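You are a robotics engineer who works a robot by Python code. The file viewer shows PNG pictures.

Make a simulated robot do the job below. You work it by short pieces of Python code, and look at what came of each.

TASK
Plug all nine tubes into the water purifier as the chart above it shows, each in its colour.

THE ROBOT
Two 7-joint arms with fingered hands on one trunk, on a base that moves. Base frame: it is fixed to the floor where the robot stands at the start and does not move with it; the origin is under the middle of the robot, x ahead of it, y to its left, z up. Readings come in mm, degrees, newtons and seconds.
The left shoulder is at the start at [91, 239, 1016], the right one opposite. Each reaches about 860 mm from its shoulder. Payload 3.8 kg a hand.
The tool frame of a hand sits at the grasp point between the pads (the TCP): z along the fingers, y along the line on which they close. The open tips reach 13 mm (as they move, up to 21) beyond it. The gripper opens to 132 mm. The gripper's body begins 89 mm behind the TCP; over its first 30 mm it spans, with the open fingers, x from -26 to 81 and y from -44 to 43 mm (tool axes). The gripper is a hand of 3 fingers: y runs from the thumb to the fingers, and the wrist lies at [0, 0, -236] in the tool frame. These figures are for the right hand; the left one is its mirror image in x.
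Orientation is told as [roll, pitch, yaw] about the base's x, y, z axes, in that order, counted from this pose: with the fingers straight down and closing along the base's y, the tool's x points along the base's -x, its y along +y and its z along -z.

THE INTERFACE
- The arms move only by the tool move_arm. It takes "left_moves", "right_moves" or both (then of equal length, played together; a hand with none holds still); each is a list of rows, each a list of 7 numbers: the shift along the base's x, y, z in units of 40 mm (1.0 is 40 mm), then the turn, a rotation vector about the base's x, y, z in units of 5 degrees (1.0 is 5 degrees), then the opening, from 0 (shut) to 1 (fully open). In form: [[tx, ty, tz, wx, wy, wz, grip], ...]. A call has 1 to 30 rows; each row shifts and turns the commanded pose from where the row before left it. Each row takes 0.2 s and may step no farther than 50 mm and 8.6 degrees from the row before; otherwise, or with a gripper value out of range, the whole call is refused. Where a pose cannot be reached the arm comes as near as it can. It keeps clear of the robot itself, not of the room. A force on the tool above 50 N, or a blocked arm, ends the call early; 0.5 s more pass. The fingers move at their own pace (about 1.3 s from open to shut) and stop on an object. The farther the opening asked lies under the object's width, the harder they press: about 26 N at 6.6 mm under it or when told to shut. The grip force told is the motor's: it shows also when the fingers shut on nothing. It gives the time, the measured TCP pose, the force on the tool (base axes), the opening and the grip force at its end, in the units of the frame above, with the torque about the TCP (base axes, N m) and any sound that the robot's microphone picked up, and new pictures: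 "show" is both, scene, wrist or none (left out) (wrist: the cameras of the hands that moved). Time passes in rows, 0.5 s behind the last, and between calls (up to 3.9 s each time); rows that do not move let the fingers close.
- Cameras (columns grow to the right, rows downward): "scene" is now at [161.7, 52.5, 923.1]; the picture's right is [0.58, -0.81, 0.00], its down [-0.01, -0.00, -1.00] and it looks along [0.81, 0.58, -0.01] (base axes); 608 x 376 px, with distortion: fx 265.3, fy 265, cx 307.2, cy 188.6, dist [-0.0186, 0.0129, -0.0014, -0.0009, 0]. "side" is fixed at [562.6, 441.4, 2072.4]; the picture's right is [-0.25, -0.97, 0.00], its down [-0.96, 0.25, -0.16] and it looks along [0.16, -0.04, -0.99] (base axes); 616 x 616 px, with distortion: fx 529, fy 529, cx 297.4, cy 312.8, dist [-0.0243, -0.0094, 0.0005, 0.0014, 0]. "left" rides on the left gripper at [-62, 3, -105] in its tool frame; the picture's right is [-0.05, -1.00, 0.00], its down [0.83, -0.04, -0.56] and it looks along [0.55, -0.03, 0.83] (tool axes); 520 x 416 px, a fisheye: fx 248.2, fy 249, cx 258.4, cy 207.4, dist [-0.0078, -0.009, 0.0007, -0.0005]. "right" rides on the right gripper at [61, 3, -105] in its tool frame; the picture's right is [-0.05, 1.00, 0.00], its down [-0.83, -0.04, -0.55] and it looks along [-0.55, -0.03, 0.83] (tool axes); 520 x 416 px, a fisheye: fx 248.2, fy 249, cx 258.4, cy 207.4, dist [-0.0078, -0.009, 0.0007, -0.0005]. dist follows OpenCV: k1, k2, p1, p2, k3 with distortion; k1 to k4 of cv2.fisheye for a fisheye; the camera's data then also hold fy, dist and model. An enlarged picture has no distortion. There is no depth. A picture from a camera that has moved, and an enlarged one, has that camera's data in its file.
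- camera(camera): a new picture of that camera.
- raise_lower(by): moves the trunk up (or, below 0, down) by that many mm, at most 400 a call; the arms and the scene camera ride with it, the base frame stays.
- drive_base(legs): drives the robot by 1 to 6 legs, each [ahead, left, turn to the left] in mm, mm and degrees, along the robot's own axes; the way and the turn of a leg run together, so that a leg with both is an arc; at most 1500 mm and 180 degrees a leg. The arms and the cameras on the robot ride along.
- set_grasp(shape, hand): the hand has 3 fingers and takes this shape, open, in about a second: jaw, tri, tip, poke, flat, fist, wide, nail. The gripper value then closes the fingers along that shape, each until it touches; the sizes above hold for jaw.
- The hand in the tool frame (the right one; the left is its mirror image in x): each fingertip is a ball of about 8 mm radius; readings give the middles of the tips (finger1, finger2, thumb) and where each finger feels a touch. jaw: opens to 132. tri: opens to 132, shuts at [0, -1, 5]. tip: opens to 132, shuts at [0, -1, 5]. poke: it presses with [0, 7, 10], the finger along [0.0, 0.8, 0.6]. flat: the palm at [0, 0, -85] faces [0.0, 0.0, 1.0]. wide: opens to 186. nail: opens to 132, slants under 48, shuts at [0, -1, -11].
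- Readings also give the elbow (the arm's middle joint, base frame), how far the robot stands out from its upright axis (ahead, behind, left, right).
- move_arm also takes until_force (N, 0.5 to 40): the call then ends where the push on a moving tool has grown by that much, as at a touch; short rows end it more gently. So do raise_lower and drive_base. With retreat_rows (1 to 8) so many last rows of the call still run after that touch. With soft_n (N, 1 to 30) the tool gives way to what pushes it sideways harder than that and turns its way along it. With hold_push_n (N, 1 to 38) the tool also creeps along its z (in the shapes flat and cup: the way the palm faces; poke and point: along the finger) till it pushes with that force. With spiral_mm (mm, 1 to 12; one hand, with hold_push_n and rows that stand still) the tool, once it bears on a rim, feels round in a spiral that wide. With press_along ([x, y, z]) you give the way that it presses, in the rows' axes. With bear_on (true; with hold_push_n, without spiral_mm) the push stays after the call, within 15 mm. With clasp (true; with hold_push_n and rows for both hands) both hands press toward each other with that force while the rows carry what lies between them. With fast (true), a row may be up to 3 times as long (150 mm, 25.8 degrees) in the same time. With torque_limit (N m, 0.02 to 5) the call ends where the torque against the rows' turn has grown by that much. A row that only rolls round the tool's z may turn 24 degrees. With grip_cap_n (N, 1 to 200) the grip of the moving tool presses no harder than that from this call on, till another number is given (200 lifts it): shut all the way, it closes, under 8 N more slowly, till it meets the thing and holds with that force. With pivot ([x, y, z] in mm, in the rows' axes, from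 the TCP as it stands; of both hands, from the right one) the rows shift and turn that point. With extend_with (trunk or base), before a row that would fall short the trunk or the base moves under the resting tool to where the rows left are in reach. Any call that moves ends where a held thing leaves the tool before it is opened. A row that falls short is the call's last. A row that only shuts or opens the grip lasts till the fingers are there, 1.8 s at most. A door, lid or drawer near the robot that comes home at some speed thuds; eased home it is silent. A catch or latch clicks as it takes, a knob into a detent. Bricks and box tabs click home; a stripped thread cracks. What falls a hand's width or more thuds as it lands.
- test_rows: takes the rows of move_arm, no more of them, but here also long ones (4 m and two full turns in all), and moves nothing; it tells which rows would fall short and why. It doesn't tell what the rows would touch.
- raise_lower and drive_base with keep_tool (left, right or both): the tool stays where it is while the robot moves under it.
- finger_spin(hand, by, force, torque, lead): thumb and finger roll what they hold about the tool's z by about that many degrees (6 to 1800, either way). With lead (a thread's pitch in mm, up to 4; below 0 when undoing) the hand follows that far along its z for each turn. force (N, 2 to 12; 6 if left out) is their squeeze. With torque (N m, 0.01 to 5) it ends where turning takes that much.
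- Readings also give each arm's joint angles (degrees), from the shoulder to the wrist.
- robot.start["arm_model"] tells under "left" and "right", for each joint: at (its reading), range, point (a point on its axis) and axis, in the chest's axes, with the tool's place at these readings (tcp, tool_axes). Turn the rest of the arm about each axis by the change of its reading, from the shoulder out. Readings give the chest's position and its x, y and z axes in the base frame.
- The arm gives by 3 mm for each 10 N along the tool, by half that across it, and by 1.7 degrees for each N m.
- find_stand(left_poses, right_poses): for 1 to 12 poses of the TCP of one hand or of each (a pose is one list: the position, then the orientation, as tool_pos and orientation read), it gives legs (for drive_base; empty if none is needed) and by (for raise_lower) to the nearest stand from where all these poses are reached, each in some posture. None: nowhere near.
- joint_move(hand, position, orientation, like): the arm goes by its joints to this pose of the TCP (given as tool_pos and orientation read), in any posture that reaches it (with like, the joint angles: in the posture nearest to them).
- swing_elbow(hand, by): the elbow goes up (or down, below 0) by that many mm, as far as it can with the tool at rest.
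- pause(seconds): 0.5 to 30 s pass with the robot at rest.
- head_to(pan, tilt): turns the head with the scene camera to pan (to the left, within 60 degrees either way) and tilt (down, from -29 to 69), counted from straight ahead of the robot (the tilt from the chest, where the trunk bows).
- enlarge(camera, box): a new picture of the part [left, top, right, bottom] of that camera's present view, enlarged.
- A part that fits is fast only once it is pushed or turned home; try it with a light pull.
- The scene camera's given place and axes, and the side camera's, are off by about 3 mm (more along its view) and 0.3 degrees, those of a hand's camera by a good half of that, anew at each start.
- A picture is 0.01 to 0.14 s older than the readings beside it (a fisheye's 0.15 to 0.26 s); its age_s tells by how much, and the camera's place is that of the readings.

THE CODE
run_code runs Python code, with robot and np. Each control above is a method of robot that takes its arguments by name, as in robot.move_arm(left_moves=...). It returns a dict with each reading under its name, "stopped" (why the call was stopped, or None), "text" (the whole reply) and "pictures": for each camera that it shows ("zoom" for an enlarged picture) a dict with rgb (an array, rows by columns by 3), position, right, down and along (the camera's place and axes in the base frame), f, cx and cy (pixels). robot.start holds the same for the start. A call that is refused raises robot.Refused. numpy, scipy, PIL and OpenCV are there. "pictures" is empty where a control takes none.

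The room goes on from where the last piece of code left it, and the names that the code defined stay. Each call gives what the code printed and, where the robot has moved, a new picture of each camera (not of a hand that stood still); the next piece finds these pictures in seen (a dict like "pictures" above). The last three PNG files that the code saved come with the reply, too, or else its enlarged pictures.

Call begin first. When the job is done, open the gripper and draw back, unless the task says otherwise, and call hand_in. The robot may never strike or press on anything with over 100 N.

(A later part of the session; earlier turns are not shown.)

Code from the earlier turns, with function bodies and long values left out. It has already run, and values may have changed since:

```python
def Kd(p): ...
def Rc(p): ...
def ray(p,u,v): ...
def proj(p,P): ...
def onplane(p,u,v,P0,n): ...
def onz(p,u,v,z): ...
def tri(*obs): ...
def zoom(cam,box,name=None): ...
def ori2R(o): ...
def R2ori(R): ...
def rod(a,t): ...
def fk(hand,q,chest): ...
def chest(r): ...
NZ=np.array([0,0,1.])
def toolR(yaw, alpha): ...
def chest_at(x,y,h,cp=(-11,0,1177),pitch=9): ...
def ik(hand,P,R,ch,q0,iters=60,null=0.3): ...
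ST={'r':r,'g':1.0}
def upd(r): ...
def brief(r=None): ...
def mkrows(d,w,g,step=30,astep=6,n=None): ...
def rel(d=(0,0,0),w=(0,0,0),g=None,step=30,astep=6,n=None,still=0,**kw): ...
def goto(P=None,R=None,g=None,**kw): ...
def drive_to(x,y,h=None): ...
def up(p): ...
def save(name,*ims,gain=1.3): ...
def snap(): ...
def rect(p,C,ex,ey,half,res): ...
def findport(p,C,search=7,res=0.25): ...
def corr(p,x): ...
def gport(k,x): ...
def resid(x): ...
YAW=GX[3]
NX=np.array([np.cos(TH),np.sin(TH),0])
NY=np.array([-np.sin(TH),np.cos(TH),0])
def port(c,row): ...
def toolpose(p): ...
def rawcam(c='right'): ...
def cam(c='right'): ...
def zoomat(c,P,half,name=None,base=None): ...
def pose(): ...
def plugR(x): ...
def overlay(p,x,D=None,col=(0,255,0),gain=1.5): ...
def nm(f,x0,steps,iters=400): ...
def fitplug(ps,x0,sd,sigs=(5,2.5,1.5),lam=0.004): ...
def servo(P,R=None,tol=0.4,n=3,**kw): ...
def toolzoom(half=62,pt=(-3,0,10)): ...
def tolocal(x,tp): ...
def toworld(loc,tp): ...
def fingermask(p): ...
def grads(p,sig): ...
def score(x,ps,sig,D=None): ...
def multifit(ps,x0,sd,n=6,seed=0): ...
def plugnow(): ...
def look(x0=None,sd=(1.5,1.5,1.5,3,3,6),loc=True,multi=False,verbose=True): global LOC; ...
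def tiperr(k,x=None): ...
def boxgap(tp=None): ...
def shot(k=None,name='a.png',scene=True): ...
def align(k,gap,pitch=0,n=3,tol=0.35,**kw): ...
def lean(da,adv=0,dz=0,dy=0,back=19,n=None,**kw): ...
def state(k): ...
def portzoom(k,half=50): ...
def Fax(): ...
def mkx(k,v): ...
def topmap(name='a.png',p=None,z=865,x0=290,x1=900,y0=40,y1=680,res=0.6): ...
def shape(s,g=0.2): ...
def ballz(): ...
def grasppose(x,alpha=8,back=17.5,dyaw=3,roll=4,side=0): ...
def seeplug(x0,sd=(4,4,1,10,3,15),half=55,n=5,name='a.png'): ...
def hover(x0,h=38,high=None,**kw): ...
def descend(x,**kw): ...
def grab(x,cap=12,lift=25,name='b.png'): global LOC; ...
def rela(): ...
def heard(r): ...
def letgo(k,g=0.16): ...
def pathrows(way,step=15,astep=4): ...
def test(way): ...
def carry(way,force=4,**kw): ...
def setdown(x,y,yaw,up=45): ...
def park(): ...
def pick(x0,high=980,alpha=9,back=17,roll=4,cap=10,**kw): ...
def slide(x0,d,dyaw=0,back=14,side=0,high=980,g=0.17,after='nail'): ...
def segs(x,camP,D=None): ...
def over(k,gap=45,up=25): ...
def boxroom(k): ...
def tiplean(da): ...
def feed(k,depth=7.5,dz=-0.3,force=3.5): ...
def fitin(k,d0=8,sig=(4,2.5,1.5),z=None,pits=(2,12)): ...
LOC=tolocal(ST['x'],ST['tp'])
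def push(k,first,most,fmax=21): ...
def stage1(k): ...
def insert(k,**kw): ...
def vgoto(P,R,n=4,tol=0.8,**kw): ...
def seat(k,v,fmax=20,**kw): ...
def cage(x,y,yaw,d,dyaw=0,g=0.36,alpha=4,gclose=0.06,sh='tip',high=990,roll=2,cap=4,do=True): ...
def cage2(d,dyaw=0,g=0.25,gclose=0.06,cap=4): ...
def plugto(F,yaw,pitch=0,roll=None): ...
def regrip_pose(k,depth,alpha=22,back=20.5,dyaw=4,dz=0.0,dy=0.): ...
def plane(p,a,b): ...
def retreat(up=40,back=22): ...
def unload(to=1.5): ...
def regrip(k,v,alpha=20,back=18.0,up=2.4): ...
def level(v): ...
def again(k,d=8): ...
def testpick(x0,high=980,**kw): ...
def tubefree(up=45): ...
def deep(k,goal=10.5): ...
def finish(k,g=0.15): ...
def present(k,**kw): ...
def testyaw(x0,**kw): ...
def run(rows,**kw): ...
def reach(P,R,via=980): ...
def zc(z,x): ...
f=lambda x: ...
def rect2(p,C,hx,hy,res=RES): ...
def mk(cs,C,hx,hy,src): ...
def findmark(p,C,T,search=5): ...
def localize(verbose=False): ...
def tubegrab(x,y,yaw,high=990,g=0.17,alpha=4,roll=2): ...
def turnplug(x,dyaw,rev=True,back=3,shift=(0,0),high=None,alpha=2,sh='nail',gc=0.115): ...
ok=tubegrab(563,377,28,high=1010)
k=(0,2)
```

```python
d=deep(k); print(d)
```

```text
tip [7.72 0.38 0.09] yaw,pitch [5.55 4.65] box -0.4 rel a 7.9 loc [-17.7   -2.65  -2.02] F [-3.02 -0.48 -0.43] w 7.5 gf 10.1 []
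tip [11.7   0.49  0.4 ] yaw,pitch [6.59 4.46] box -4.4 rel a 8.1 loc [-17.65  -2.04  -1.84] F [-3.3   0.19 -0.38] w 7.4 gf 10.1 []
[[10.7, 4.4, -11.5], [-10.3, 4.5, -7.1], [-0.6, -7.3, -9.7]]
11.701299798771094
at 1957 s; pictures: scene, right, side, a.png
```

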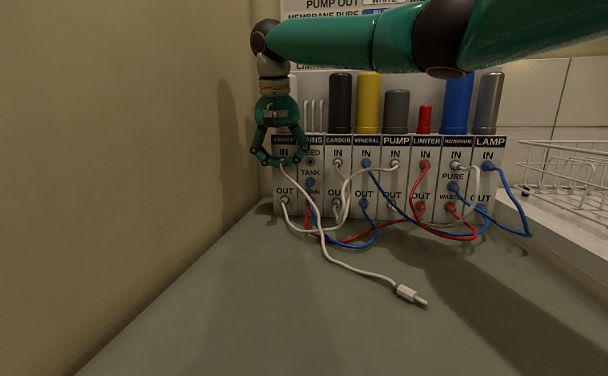

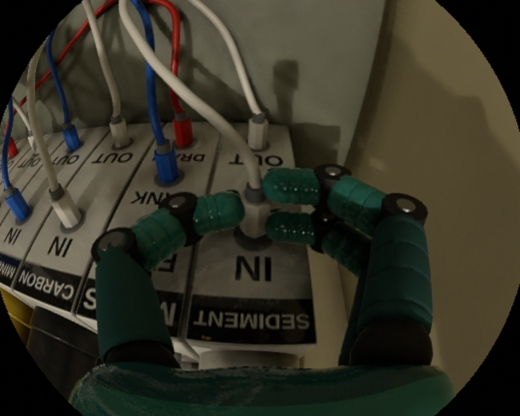

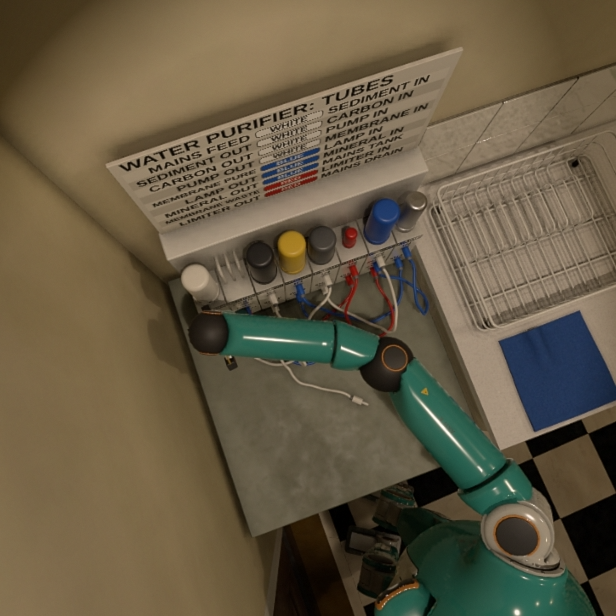

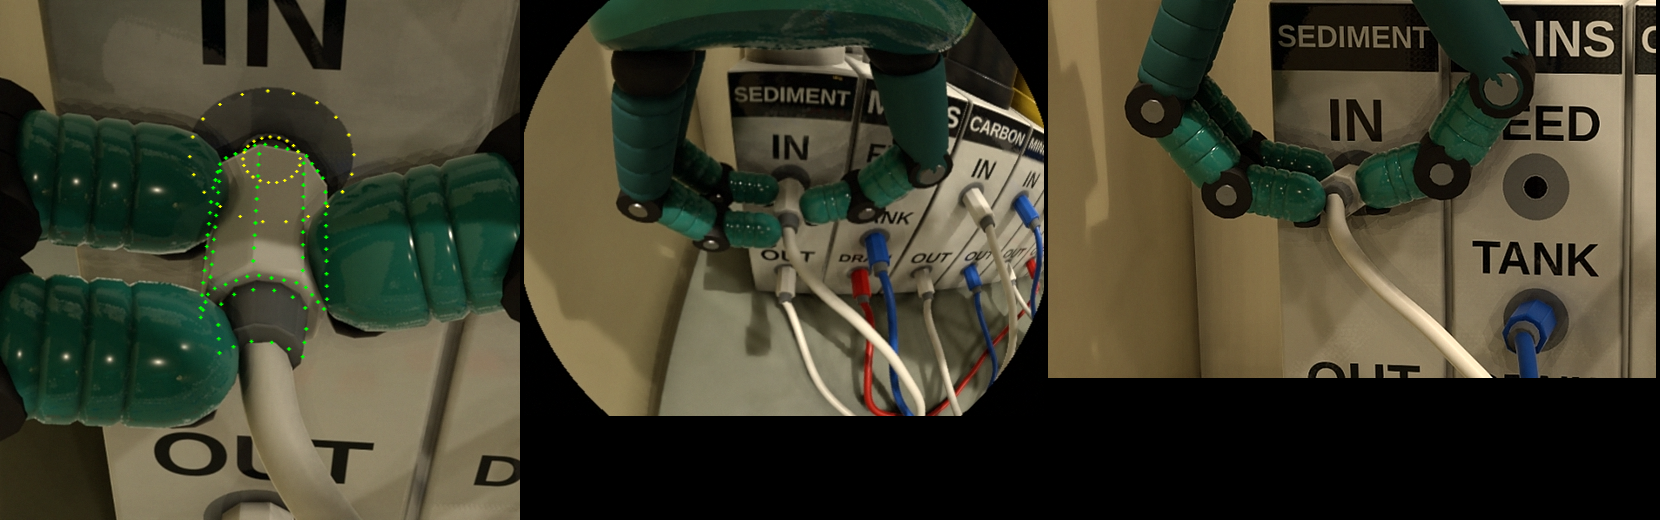

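```python
ok=finish(k)
if ok: retreat(); park(); topmap('c.png')
```

```text
free in port [10.02  6.75  5.66 12.42  0.19 -0.13] 0.61
regrip err [ 0.64 -0.29  0.49]
w 8.8 [[10.6, 6.0, -12.5], [-11.5, 6.3, -9.8], [-0.3, -6.6, -12.7]]
gripped [10.49  2.73  5.56 10.09  0.16  0.03] 0.54
level [ 0.1  -1.05  1.89] [ 0.08  1.22 -0.43]
8.0 [-10.39   0.55  -1.91] []
9.5 [-13.09  -0.8   -1.73] []
11.0 [-9.76 -0.64 -1.34] ['heard: snap']
home [-11.46  -1.25  -1.07] []
pull [ 2.06  1.74 -0.23] []
pull [4.01 2.05 0.27] []
final [16.48  6.09  2.61  7.69  0.11  0.09] 0.62
True
at 1978 s; pictures: scene, right, side, a.png, b.png, c.png
```

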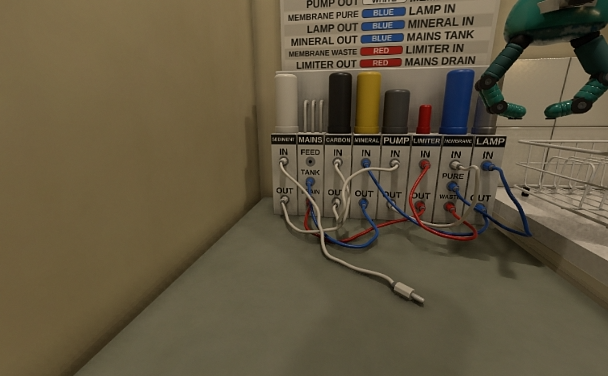

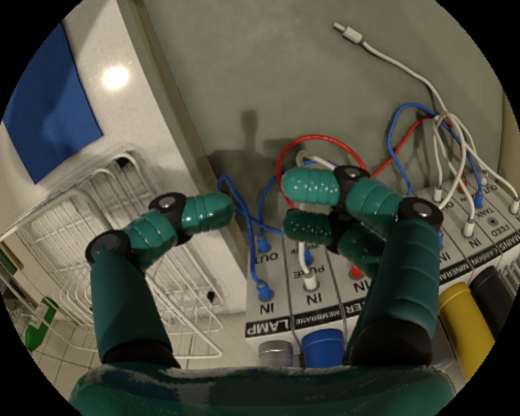

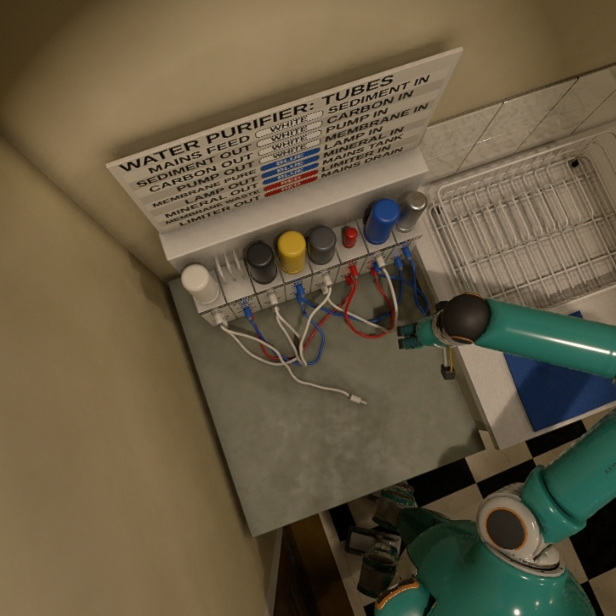

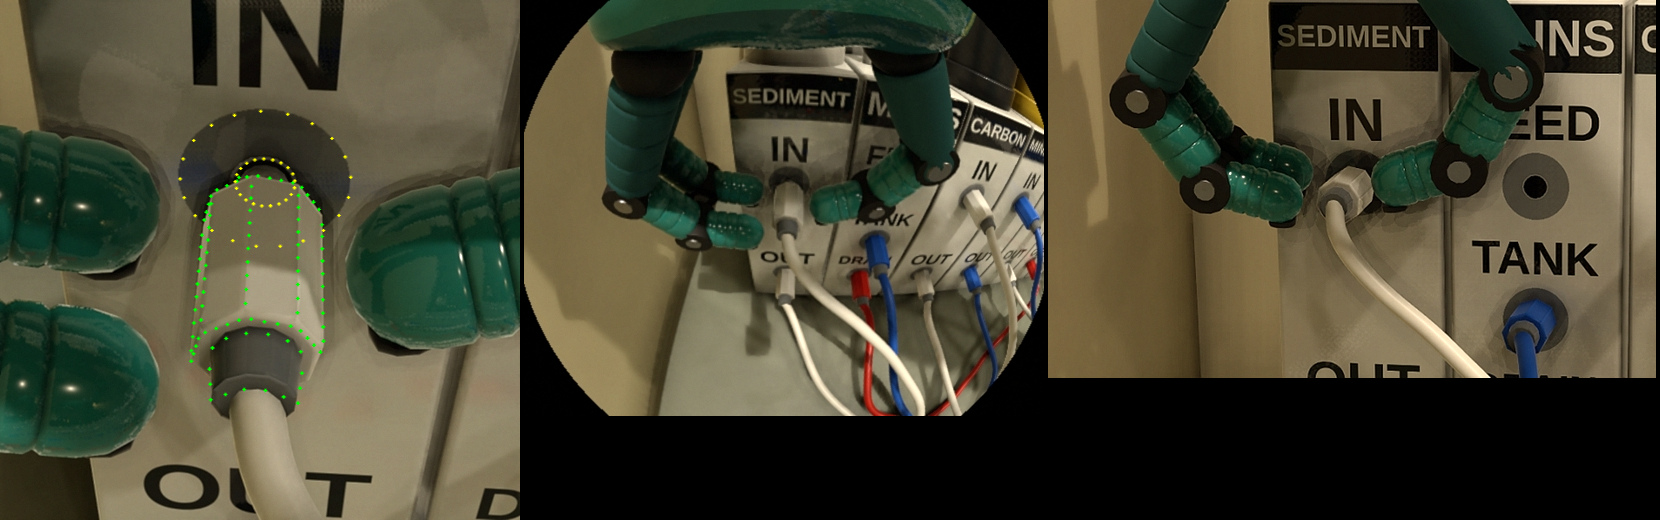

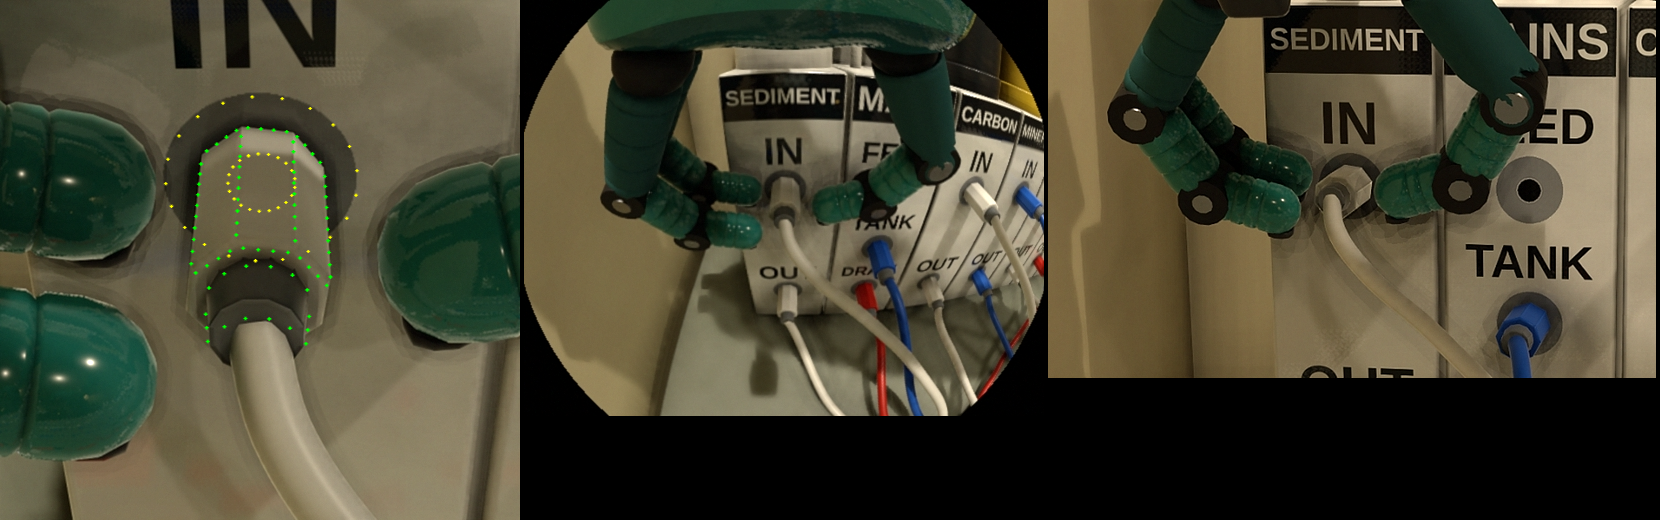

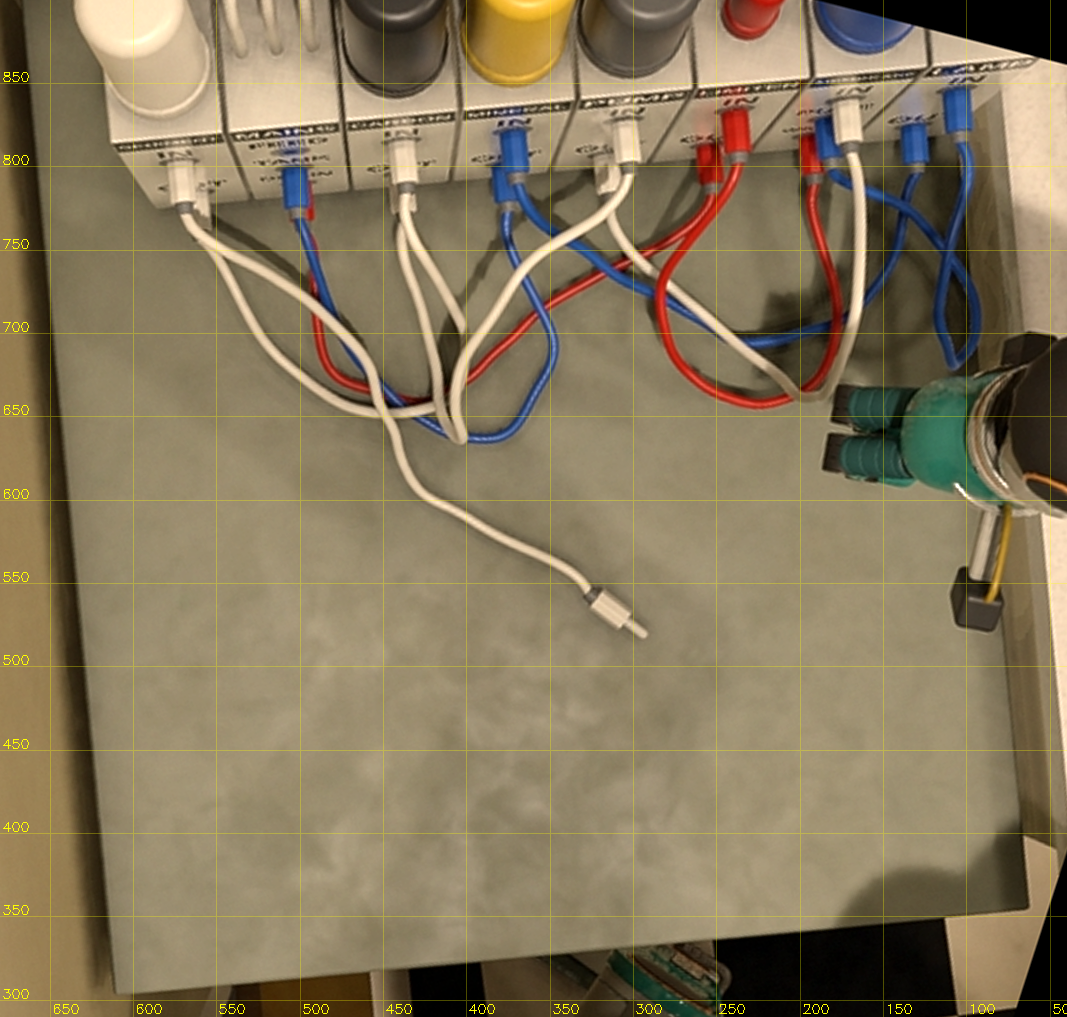

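```python
x0=np.array([530,305,865,-128,0,0.])
P,R=grasppose(x0,alpha=11,back=18,roll=4)
goto([580,330,1010],toolR(-60,5)); rel(g=0.19)
t=reach(P,R); print(t)
if t.startswith('every'):
    x=pick(x0,high=960,alpha=11,back=18,roll=4); brief(); print(rela(),LOC[0])
```

```text
every row is in reach
seen [ 528.55  300.95  865.47 -126.62    0.69  -14.46] [np.float64(0.61), np.float64(0.6), np.float64(0.6), np.float64(0.59), np.float64(0.39)]
seen [ 530.77  302.09  865.33 -126.73   -0.27  -14.48] [np.float64(0.58), np.float64(0.58)]
STOPPED stopped in row 8 (right hand): the force on the tool changed by as much as was asked; the commanded pose now lies on the row's line, as far along as the tool got
down: off [ 0.13  0.9  -0.91] [[15.3, 16.3, -2.6], None, [5.4, -23.7, -4.1]]
w 8.7 gf 9.9 [[12.1, 10.4, -11.7], [-12.4, 11.0, -11.5], [0.4, -14.1, -12.2]] [[11.4, 3.8, -10.9], [-11.0, 6.2, -9.0], [-0.2, -8.0, -10.6]]
plug [ 530.95  301.21  865.93 -126.45   -0.21  -27.6 ] score 0.56 loc [-17.33  -1.5   -3.62] rel alpha 11.0 rel yaw -2.8
w 7.5 [[11.0, 4.1, -10.7], [-10.4, 5.7, -9.1], [-0.1, -8.0, -10.3]] None
plug [ 532.43  301.67  891.09 -127.2    -1.24  -29.26] score 0.49 loc [-16.67  -1.61  -3.46] rel alpha 12.0 rel yaw -3.6
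t 1991.6 pos [541.7, 313.5, 884.2] ori [4.2, -11.1, -124.4] F [-0.7, -0.3, 0.5] w 7.5 gf 9.6 q [ 42.  88. -45. 123.  89. -89. 140.] elb [ 606.   69. 1178.] stop None
   > right_touch: [[11.0, 4.1, -10.7], [-10.4, 5.7, -9.1], [-0.1, -8.0, -10.3]]
12.019690982238046 [-16.67  -1.61  -3.46]
at 1992 s; pictures: scene, right, side, a.png, b.png
```

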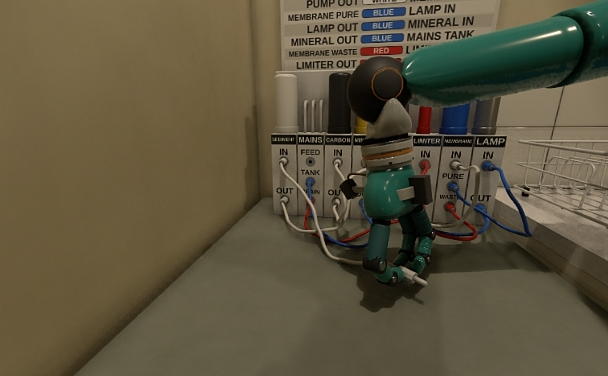

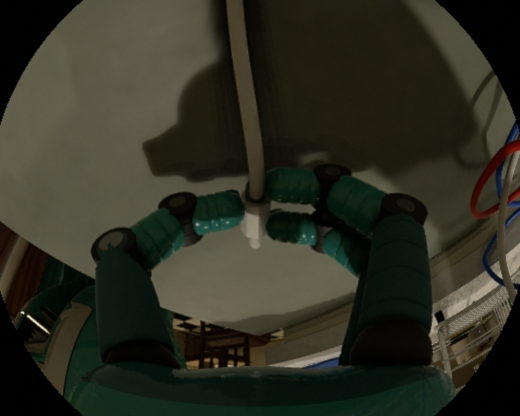

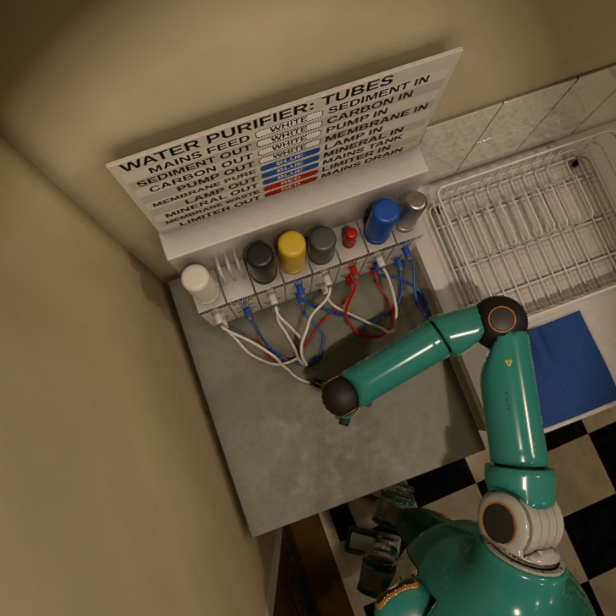

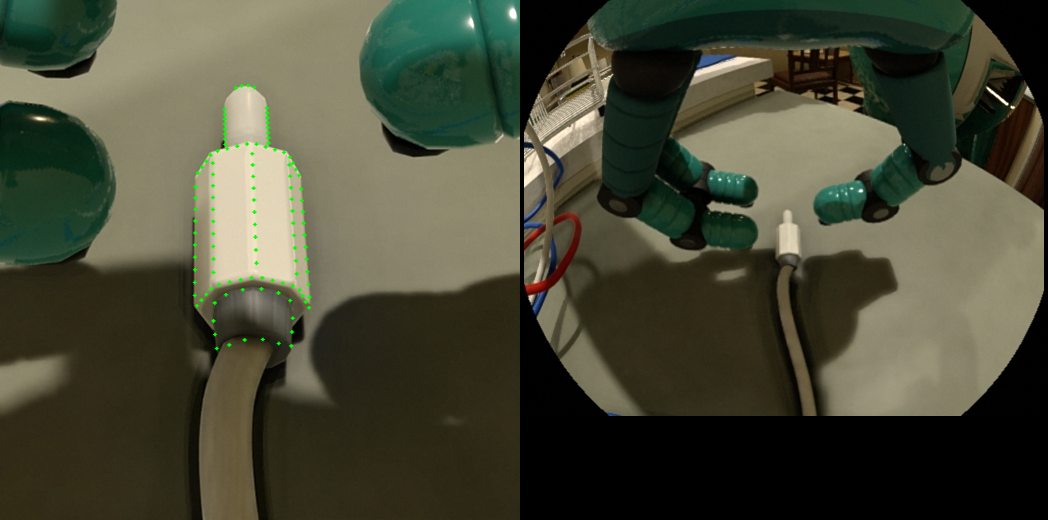

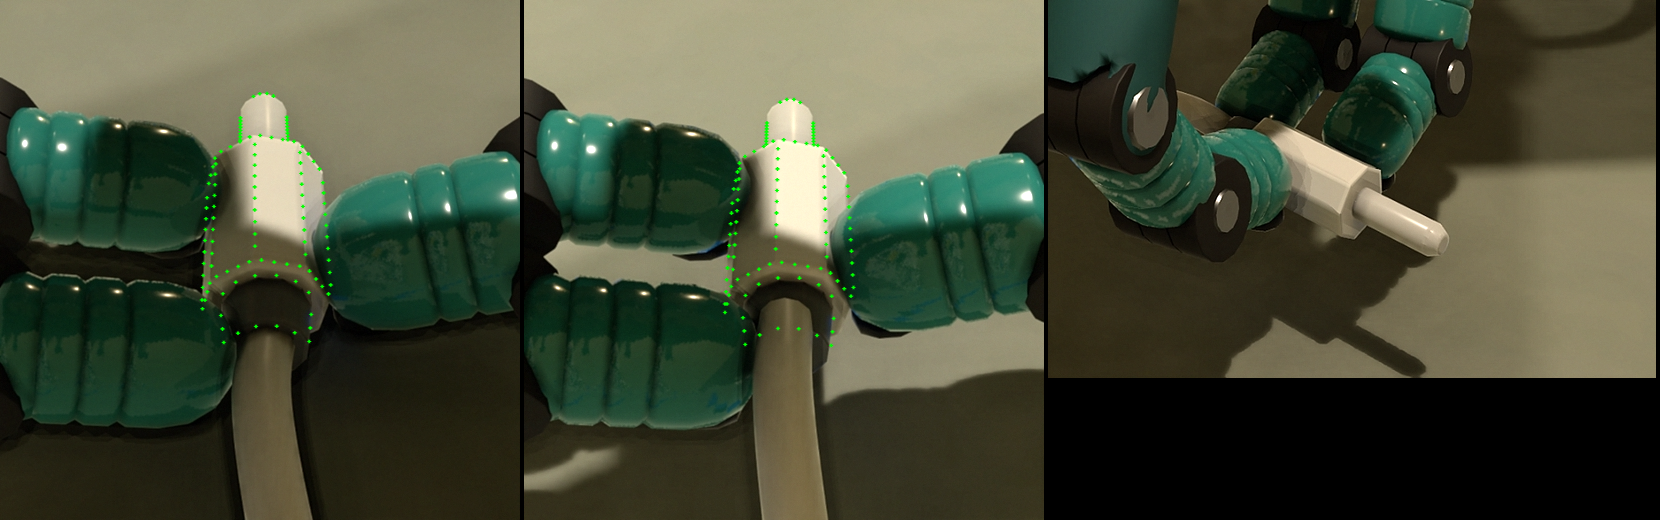

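```python
x=ST['x'].copy(); best=None
z=ST['z']
for pit in (-22,-14,-7,0):
    x0=x.copy(); x0[4]=pit; x0[2]=x[2]+ (pit+1)*0.29
    xx,res=multifit([z],x0,(1.5,1.5,1.5,3,4,15),n=3); print(pit,xx,round(score(xx,[z],1.5),3))
    if best is None or score(xx,[z],1.5)>best[0]: best=(score(xx,[z],1.5),xx)
zs=zoomat('scene',x[:3],40)
save('a.png',overlay(z,best[1],gain=1.6)[::-1,::-1],overlay(zs,best[1],gain=1.5),gain=1)
```

```text
-22 [ 531.54  300.64  887.13 -127.78  -17.08  -28.74] 0.345
-14 [ 532.86  301.28  887.61 -124.75  -13.42  -30.42] 0.362
-7 [ 532.13  301.18  890.58 -127.17   -1.01  -33.82] 0.507
0 [ 532.58  301.82  891.24 -127.11   -1.33  -33.16] 0.502
at 1992 s; pictures: a.png
```

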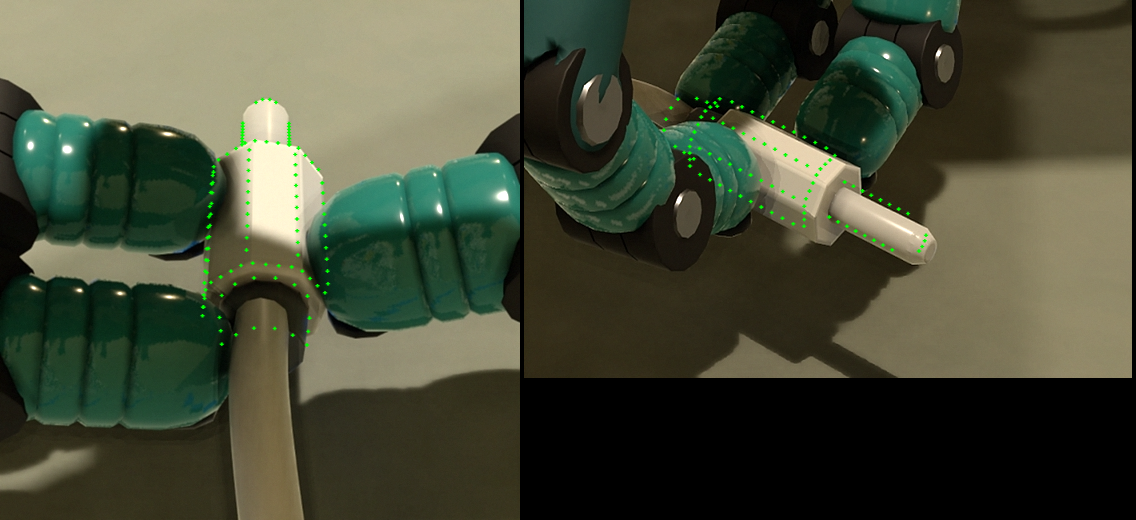

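```python
k=(1,2)
carry([[560,315,935,-95],[620,365,995,-45],[685,460,1018,0],over(k,gap=45,up=20)],step=12)
present(k,want=11); brief()
```

```text
carried to [ 737.22  492.9  1006.15    5.47    0.39  -34.27] w 7.2 q [ 70.  71. -46.  80.  73. -98. -17.] None
tip [-19.75   1.4   -0.16] yaw,pitch [ 5.74 -0.74] box 23.6 F [0.2, 0.1, -0.4]
tip [-5.42  0.33 -1.37] yaw,pitch [ 5.8  -1.06] box 9.8 F [0.1, -0.4, -0.5]
tip [-2.69  0.29 -1.  ] yaw,pitch [ 5.8  -0.65] box 7.5 F [-0.3, 0.1, -1.4]
tip [-1.05 -0.1   0.39] yaw,pitch [ 5.69 -0.47] box 6.4 F [0.1, 0.5, -0.5]
rel 11.5 [-18.07  -1.69  -1.7 ] 7.2 score 0.58
t 2008.1 pos [749.9, 494.5, 985.5] ori [-0.6, -11.1, 9.7] F [0.1, 0.5, -0.5] w 7.2 gf 10.0 q [ 70.  68. -46.  72.  73. -95. -24.] elb [ 608.  209. 1175.] stop None
   > right_touch: [[10.8, 4.2, -11.5], [-11.2, 5.4, -9.3], [0.3, -8.4, -11.0]]
at 2008 s; pictures: scene, right, side, a.png
```

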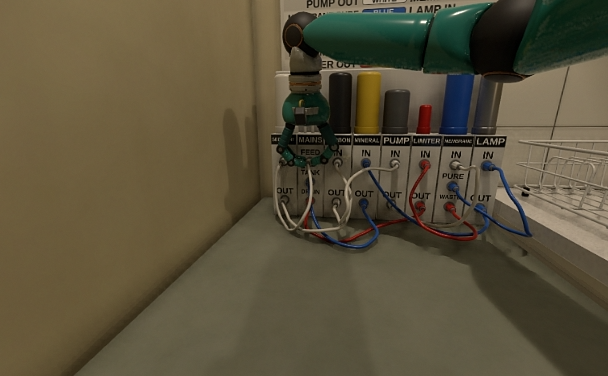

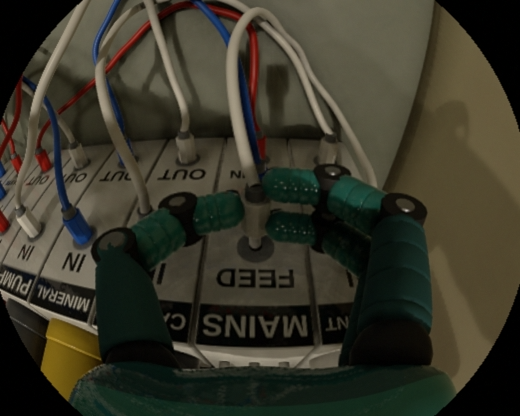

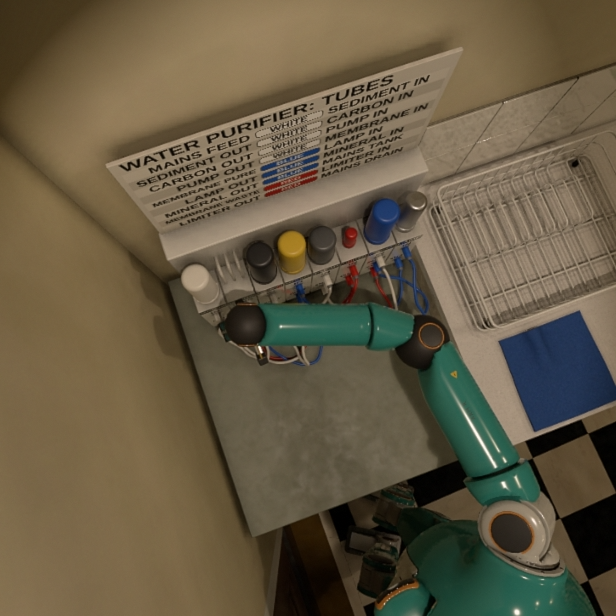

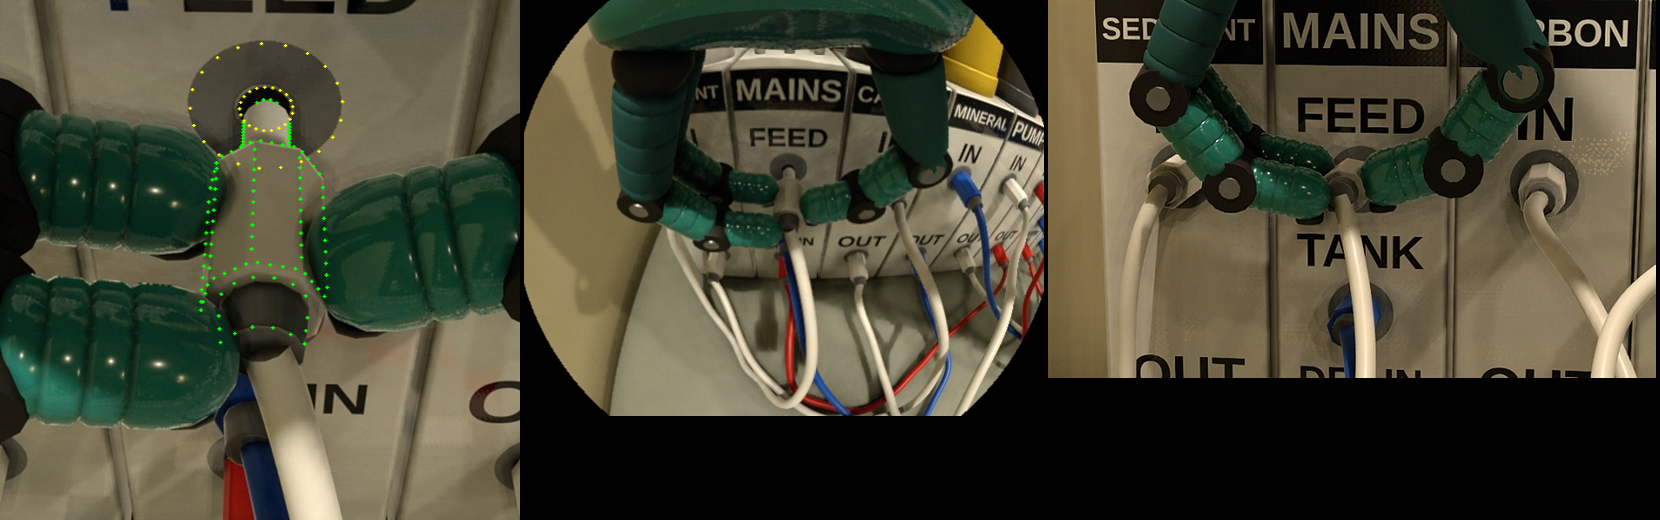

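```python
d=deep(k); print(d)
```

```text
tip [9.21 0.4  1.86] yaw,pitch [5.64 1.38] box -2.9 rel a 9.7 loc [-19.06  -1.94  -1.77] F [-3.32 -0.89 -0.06] w 7.1 gf 9.6 []
tip [10.13  0.53  3.07] yaw,pitch [6.   5.61] box -4.4 rel a 5.4 loc [-18.62  -1.93  -1.72] F [-6.75 -1.29 -0.18] w 7.1 gf 9.6 []
[[11.0, 4.5, -10.2], [-8.7, 4.7, -4.7], [-1.5, -8.6, -9.2]]
10.12752497620134
at 2013 s; pictures: scene, right, side, a.png
```

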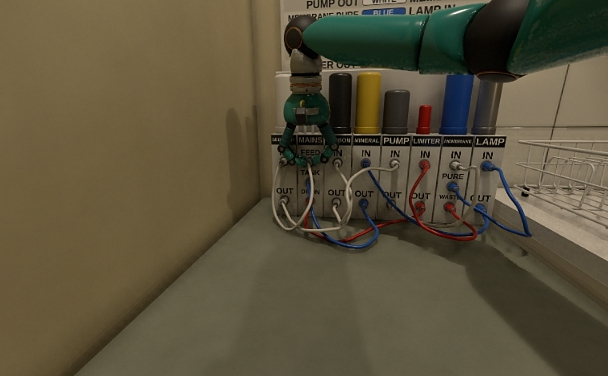

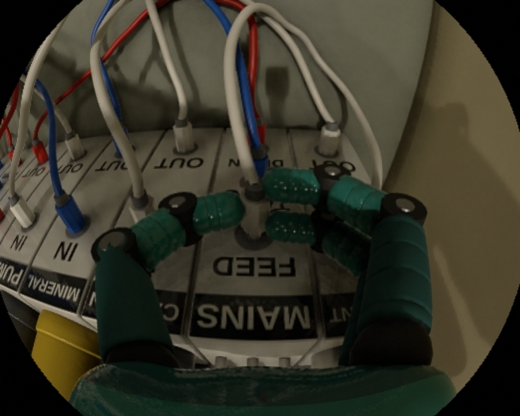

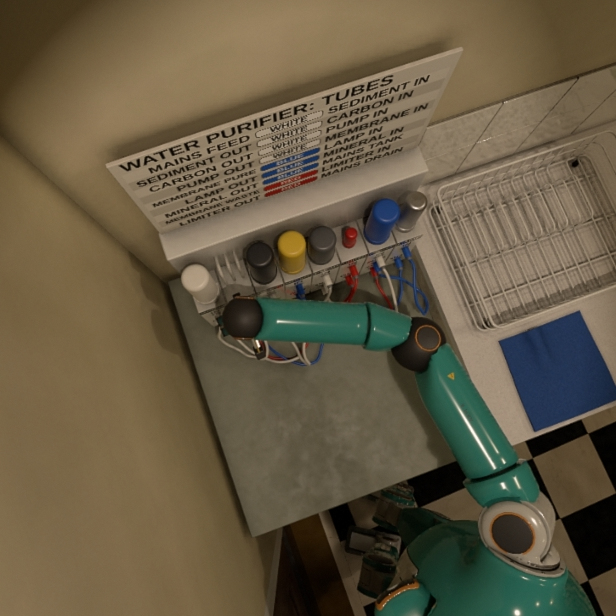

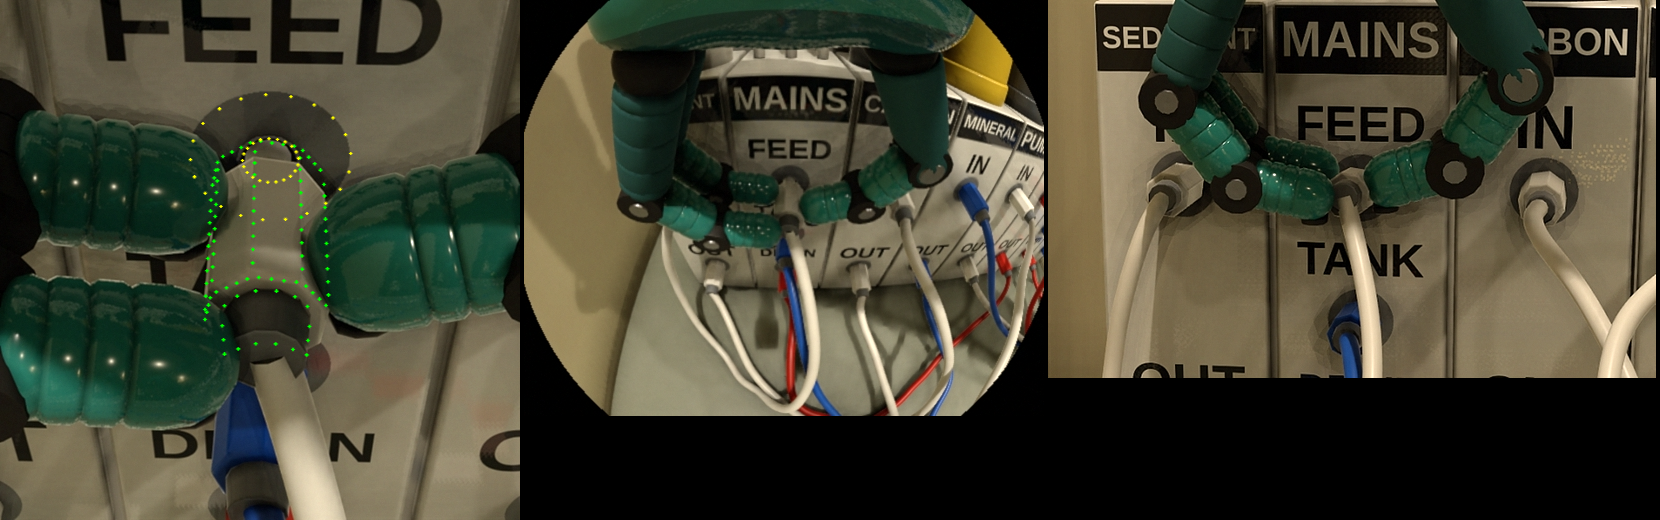

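```python
r=rel(-NX*1.5,n=2,still=2); print(Fax())
portzoom(k,60); v,s=fitin(k,8,pits=(2,8)); print(v,s); shot(k,'a.png')
```

```text
[-3.36 -0.85 -0.27]
[ 7.26  5.17 -1.57  8.99  0.25  0.52] 0.5076193998398885
at 2014 s; pictures: scene, side, a.png
```

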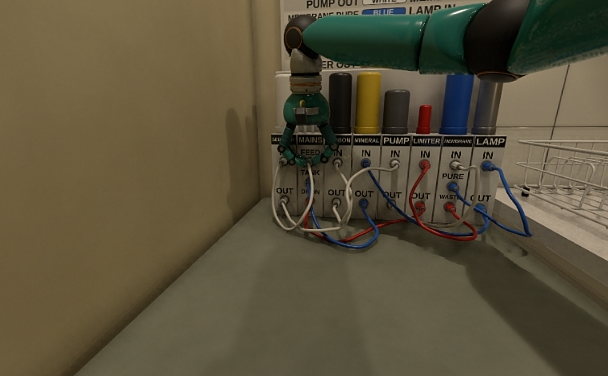

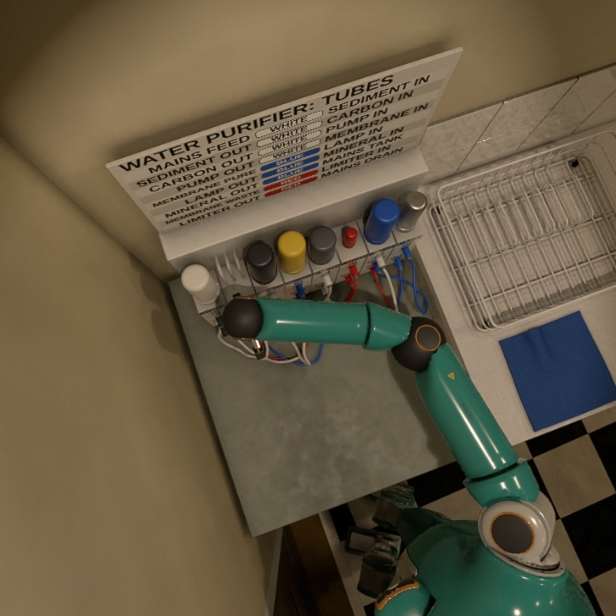

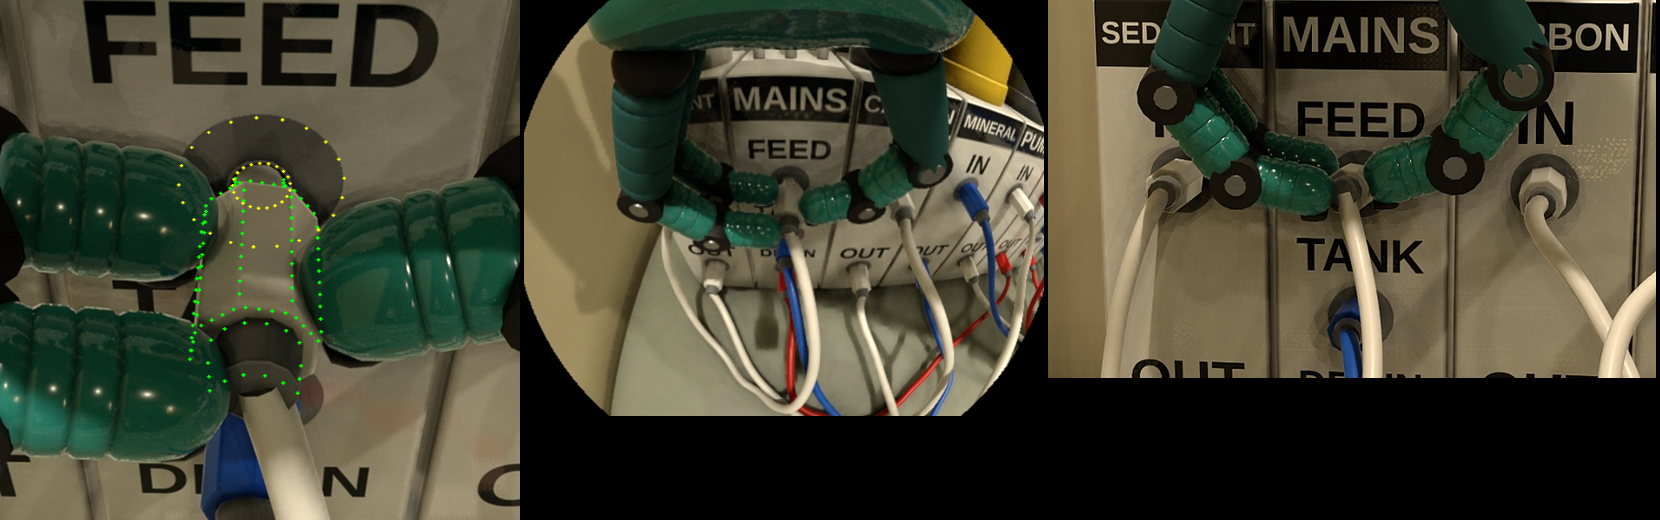

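```python
r=rel(NZ*1.6-NX*0.5,n=2,still=2); print(Fax())
r=rel(NX*3.5,n=4,still=2,until_force=5); print(Fax(),heard(r),r.get('right_touch'))
portzoom(k,60); v,s=fitin(k,9,pits=(2,8)); print(v,s); shot(k,'a.png')
```

```text
[-3.12 -0.5  -1.27]
STOPPED stopped in row 5 (right hand): the force on the tool changed by as much as was asked; the commanded pose now lies on the row's line, as far along as the tool got
[-3.04 -1.31 -0.4 ] [] [[10.7, 4.6, -10.1], [-9.3, 4.9, -5.3], [-1.0, -8.1, -6.3]]
[ 8.26  4.6  -1.53  7.73  0.14  0.13] 0.49524545933534464
at 2016 s; pictures: scene, side, a.png
```

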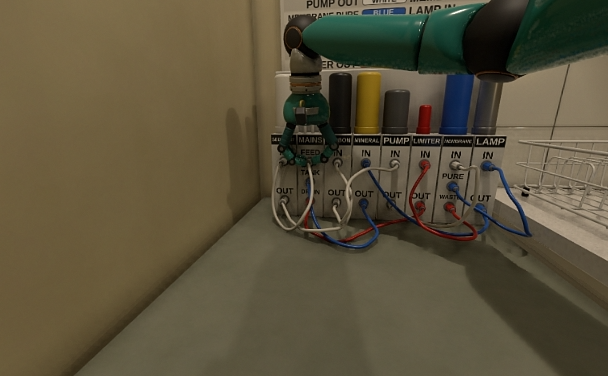

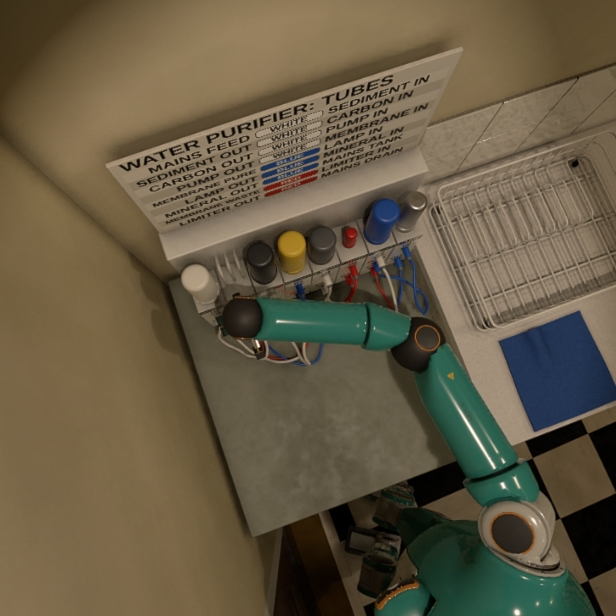

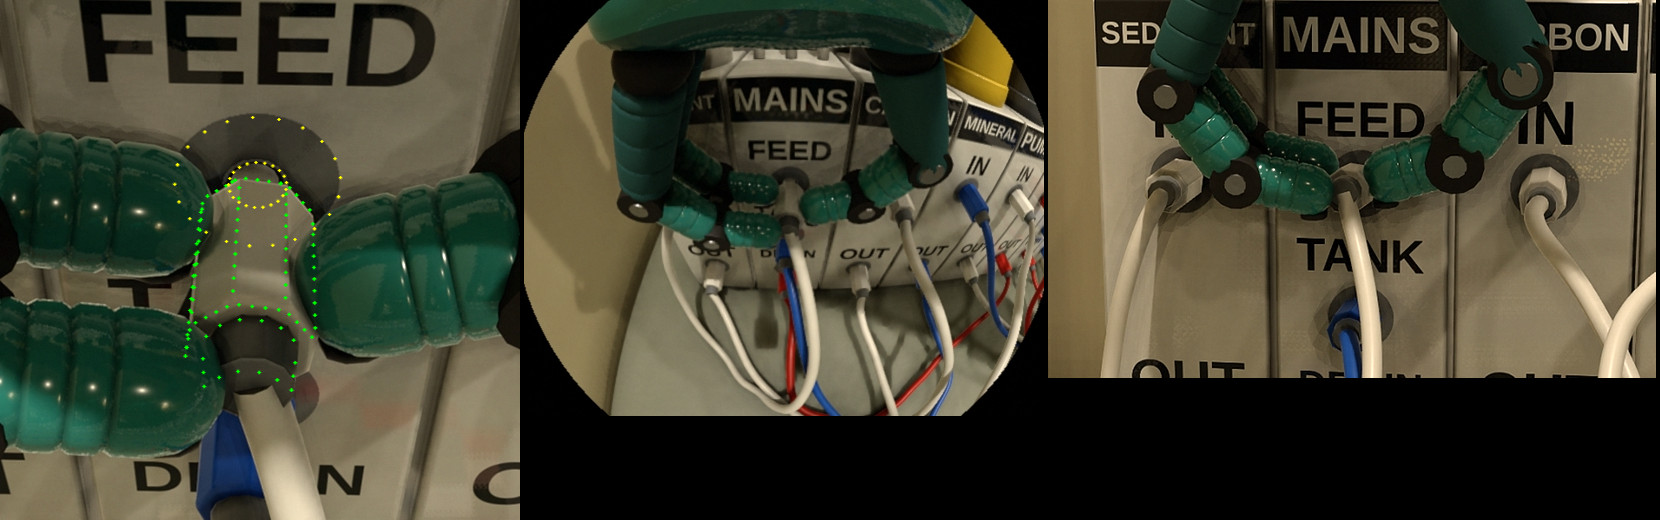

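```python
r=upd(robot.pause(seconds=1)); print(r['right_mean force'],r['right_ft_torque'],r.get('right_touch'),pose()[0],R2ori(pose()[1]))
r=rel(NX*1.5,n=2,still=3); print(r['right_mean force'],r['right_ft_torque'],r.get('right_touch'),heard(r))
z=zoomat('scene',port(1,2)+np.array([-15,0,60]),50); z2=zoomat('side',port(1,2)+np.array([-15,0,60]),50); save('a.png',z['rgb'],z2['rgb'])
```

```text
[-2.9, -1.36, -0.1] [0.02, -0.05, -0.02] [[11.2, 4.6, -9.8], [-9.0, 5.0, -5.7], [-0.8, -7.4, -7.3]] [760.86 496.89 986.55] [ -0.67 -10.9    9.63]
[-4.68, -1.93, -0.33] [-0.02, -0.03, -0.02] [[11.2, 3.9, -9.7], [-8.0, 5.3, -4.0], [-1.6, -8.6, -7.2]] []
at 2018 s; pictures: scene, side, a.png
```

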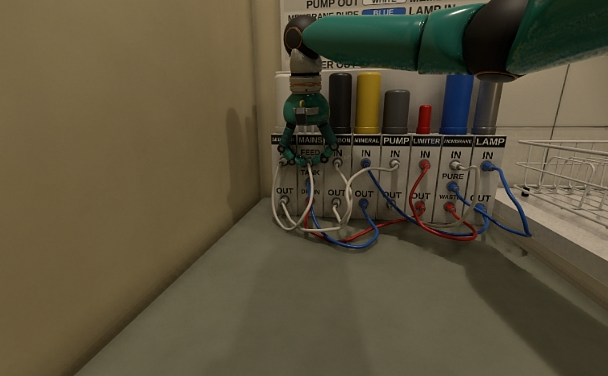

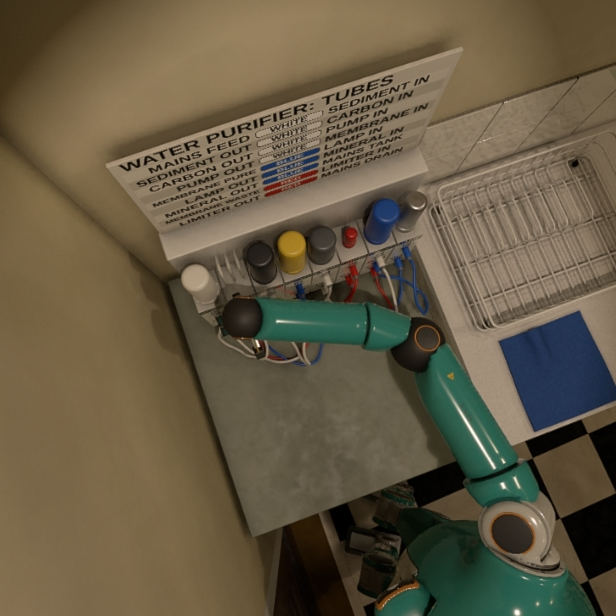

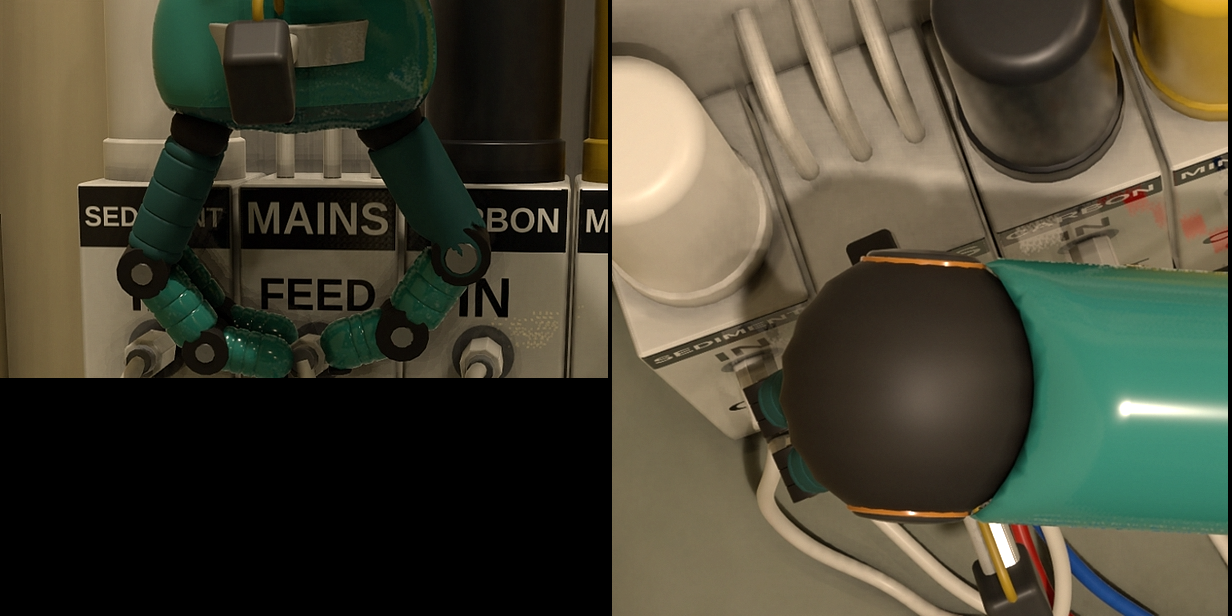

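```python
r=rel(-NY*1.2-NX*0.5,n=2,still=2); print(Fax())
r=rel(NX*2.5,n=3,still=2,until_force=7); print(Fax(),heard(r),r.get('right_touch'))
portzoom(k,60); v,s=fitin(k,9,pits=(2,8)); print(v,s); shot(k,'a.png')
```

```text
[-5.05 -0.98 -0.39]
[-6.35  0.21 -0.06] [] [[9.4, 3.7, -9.2], [-8.6, 4.9, -5.1], [-1.2, -7.8, -8.0]]
[ 8.78  5.69 -4.6   8.33  0.12  0.01] 0.5093478278775595
at 2020 s; pictures: scene, side, a.png
```

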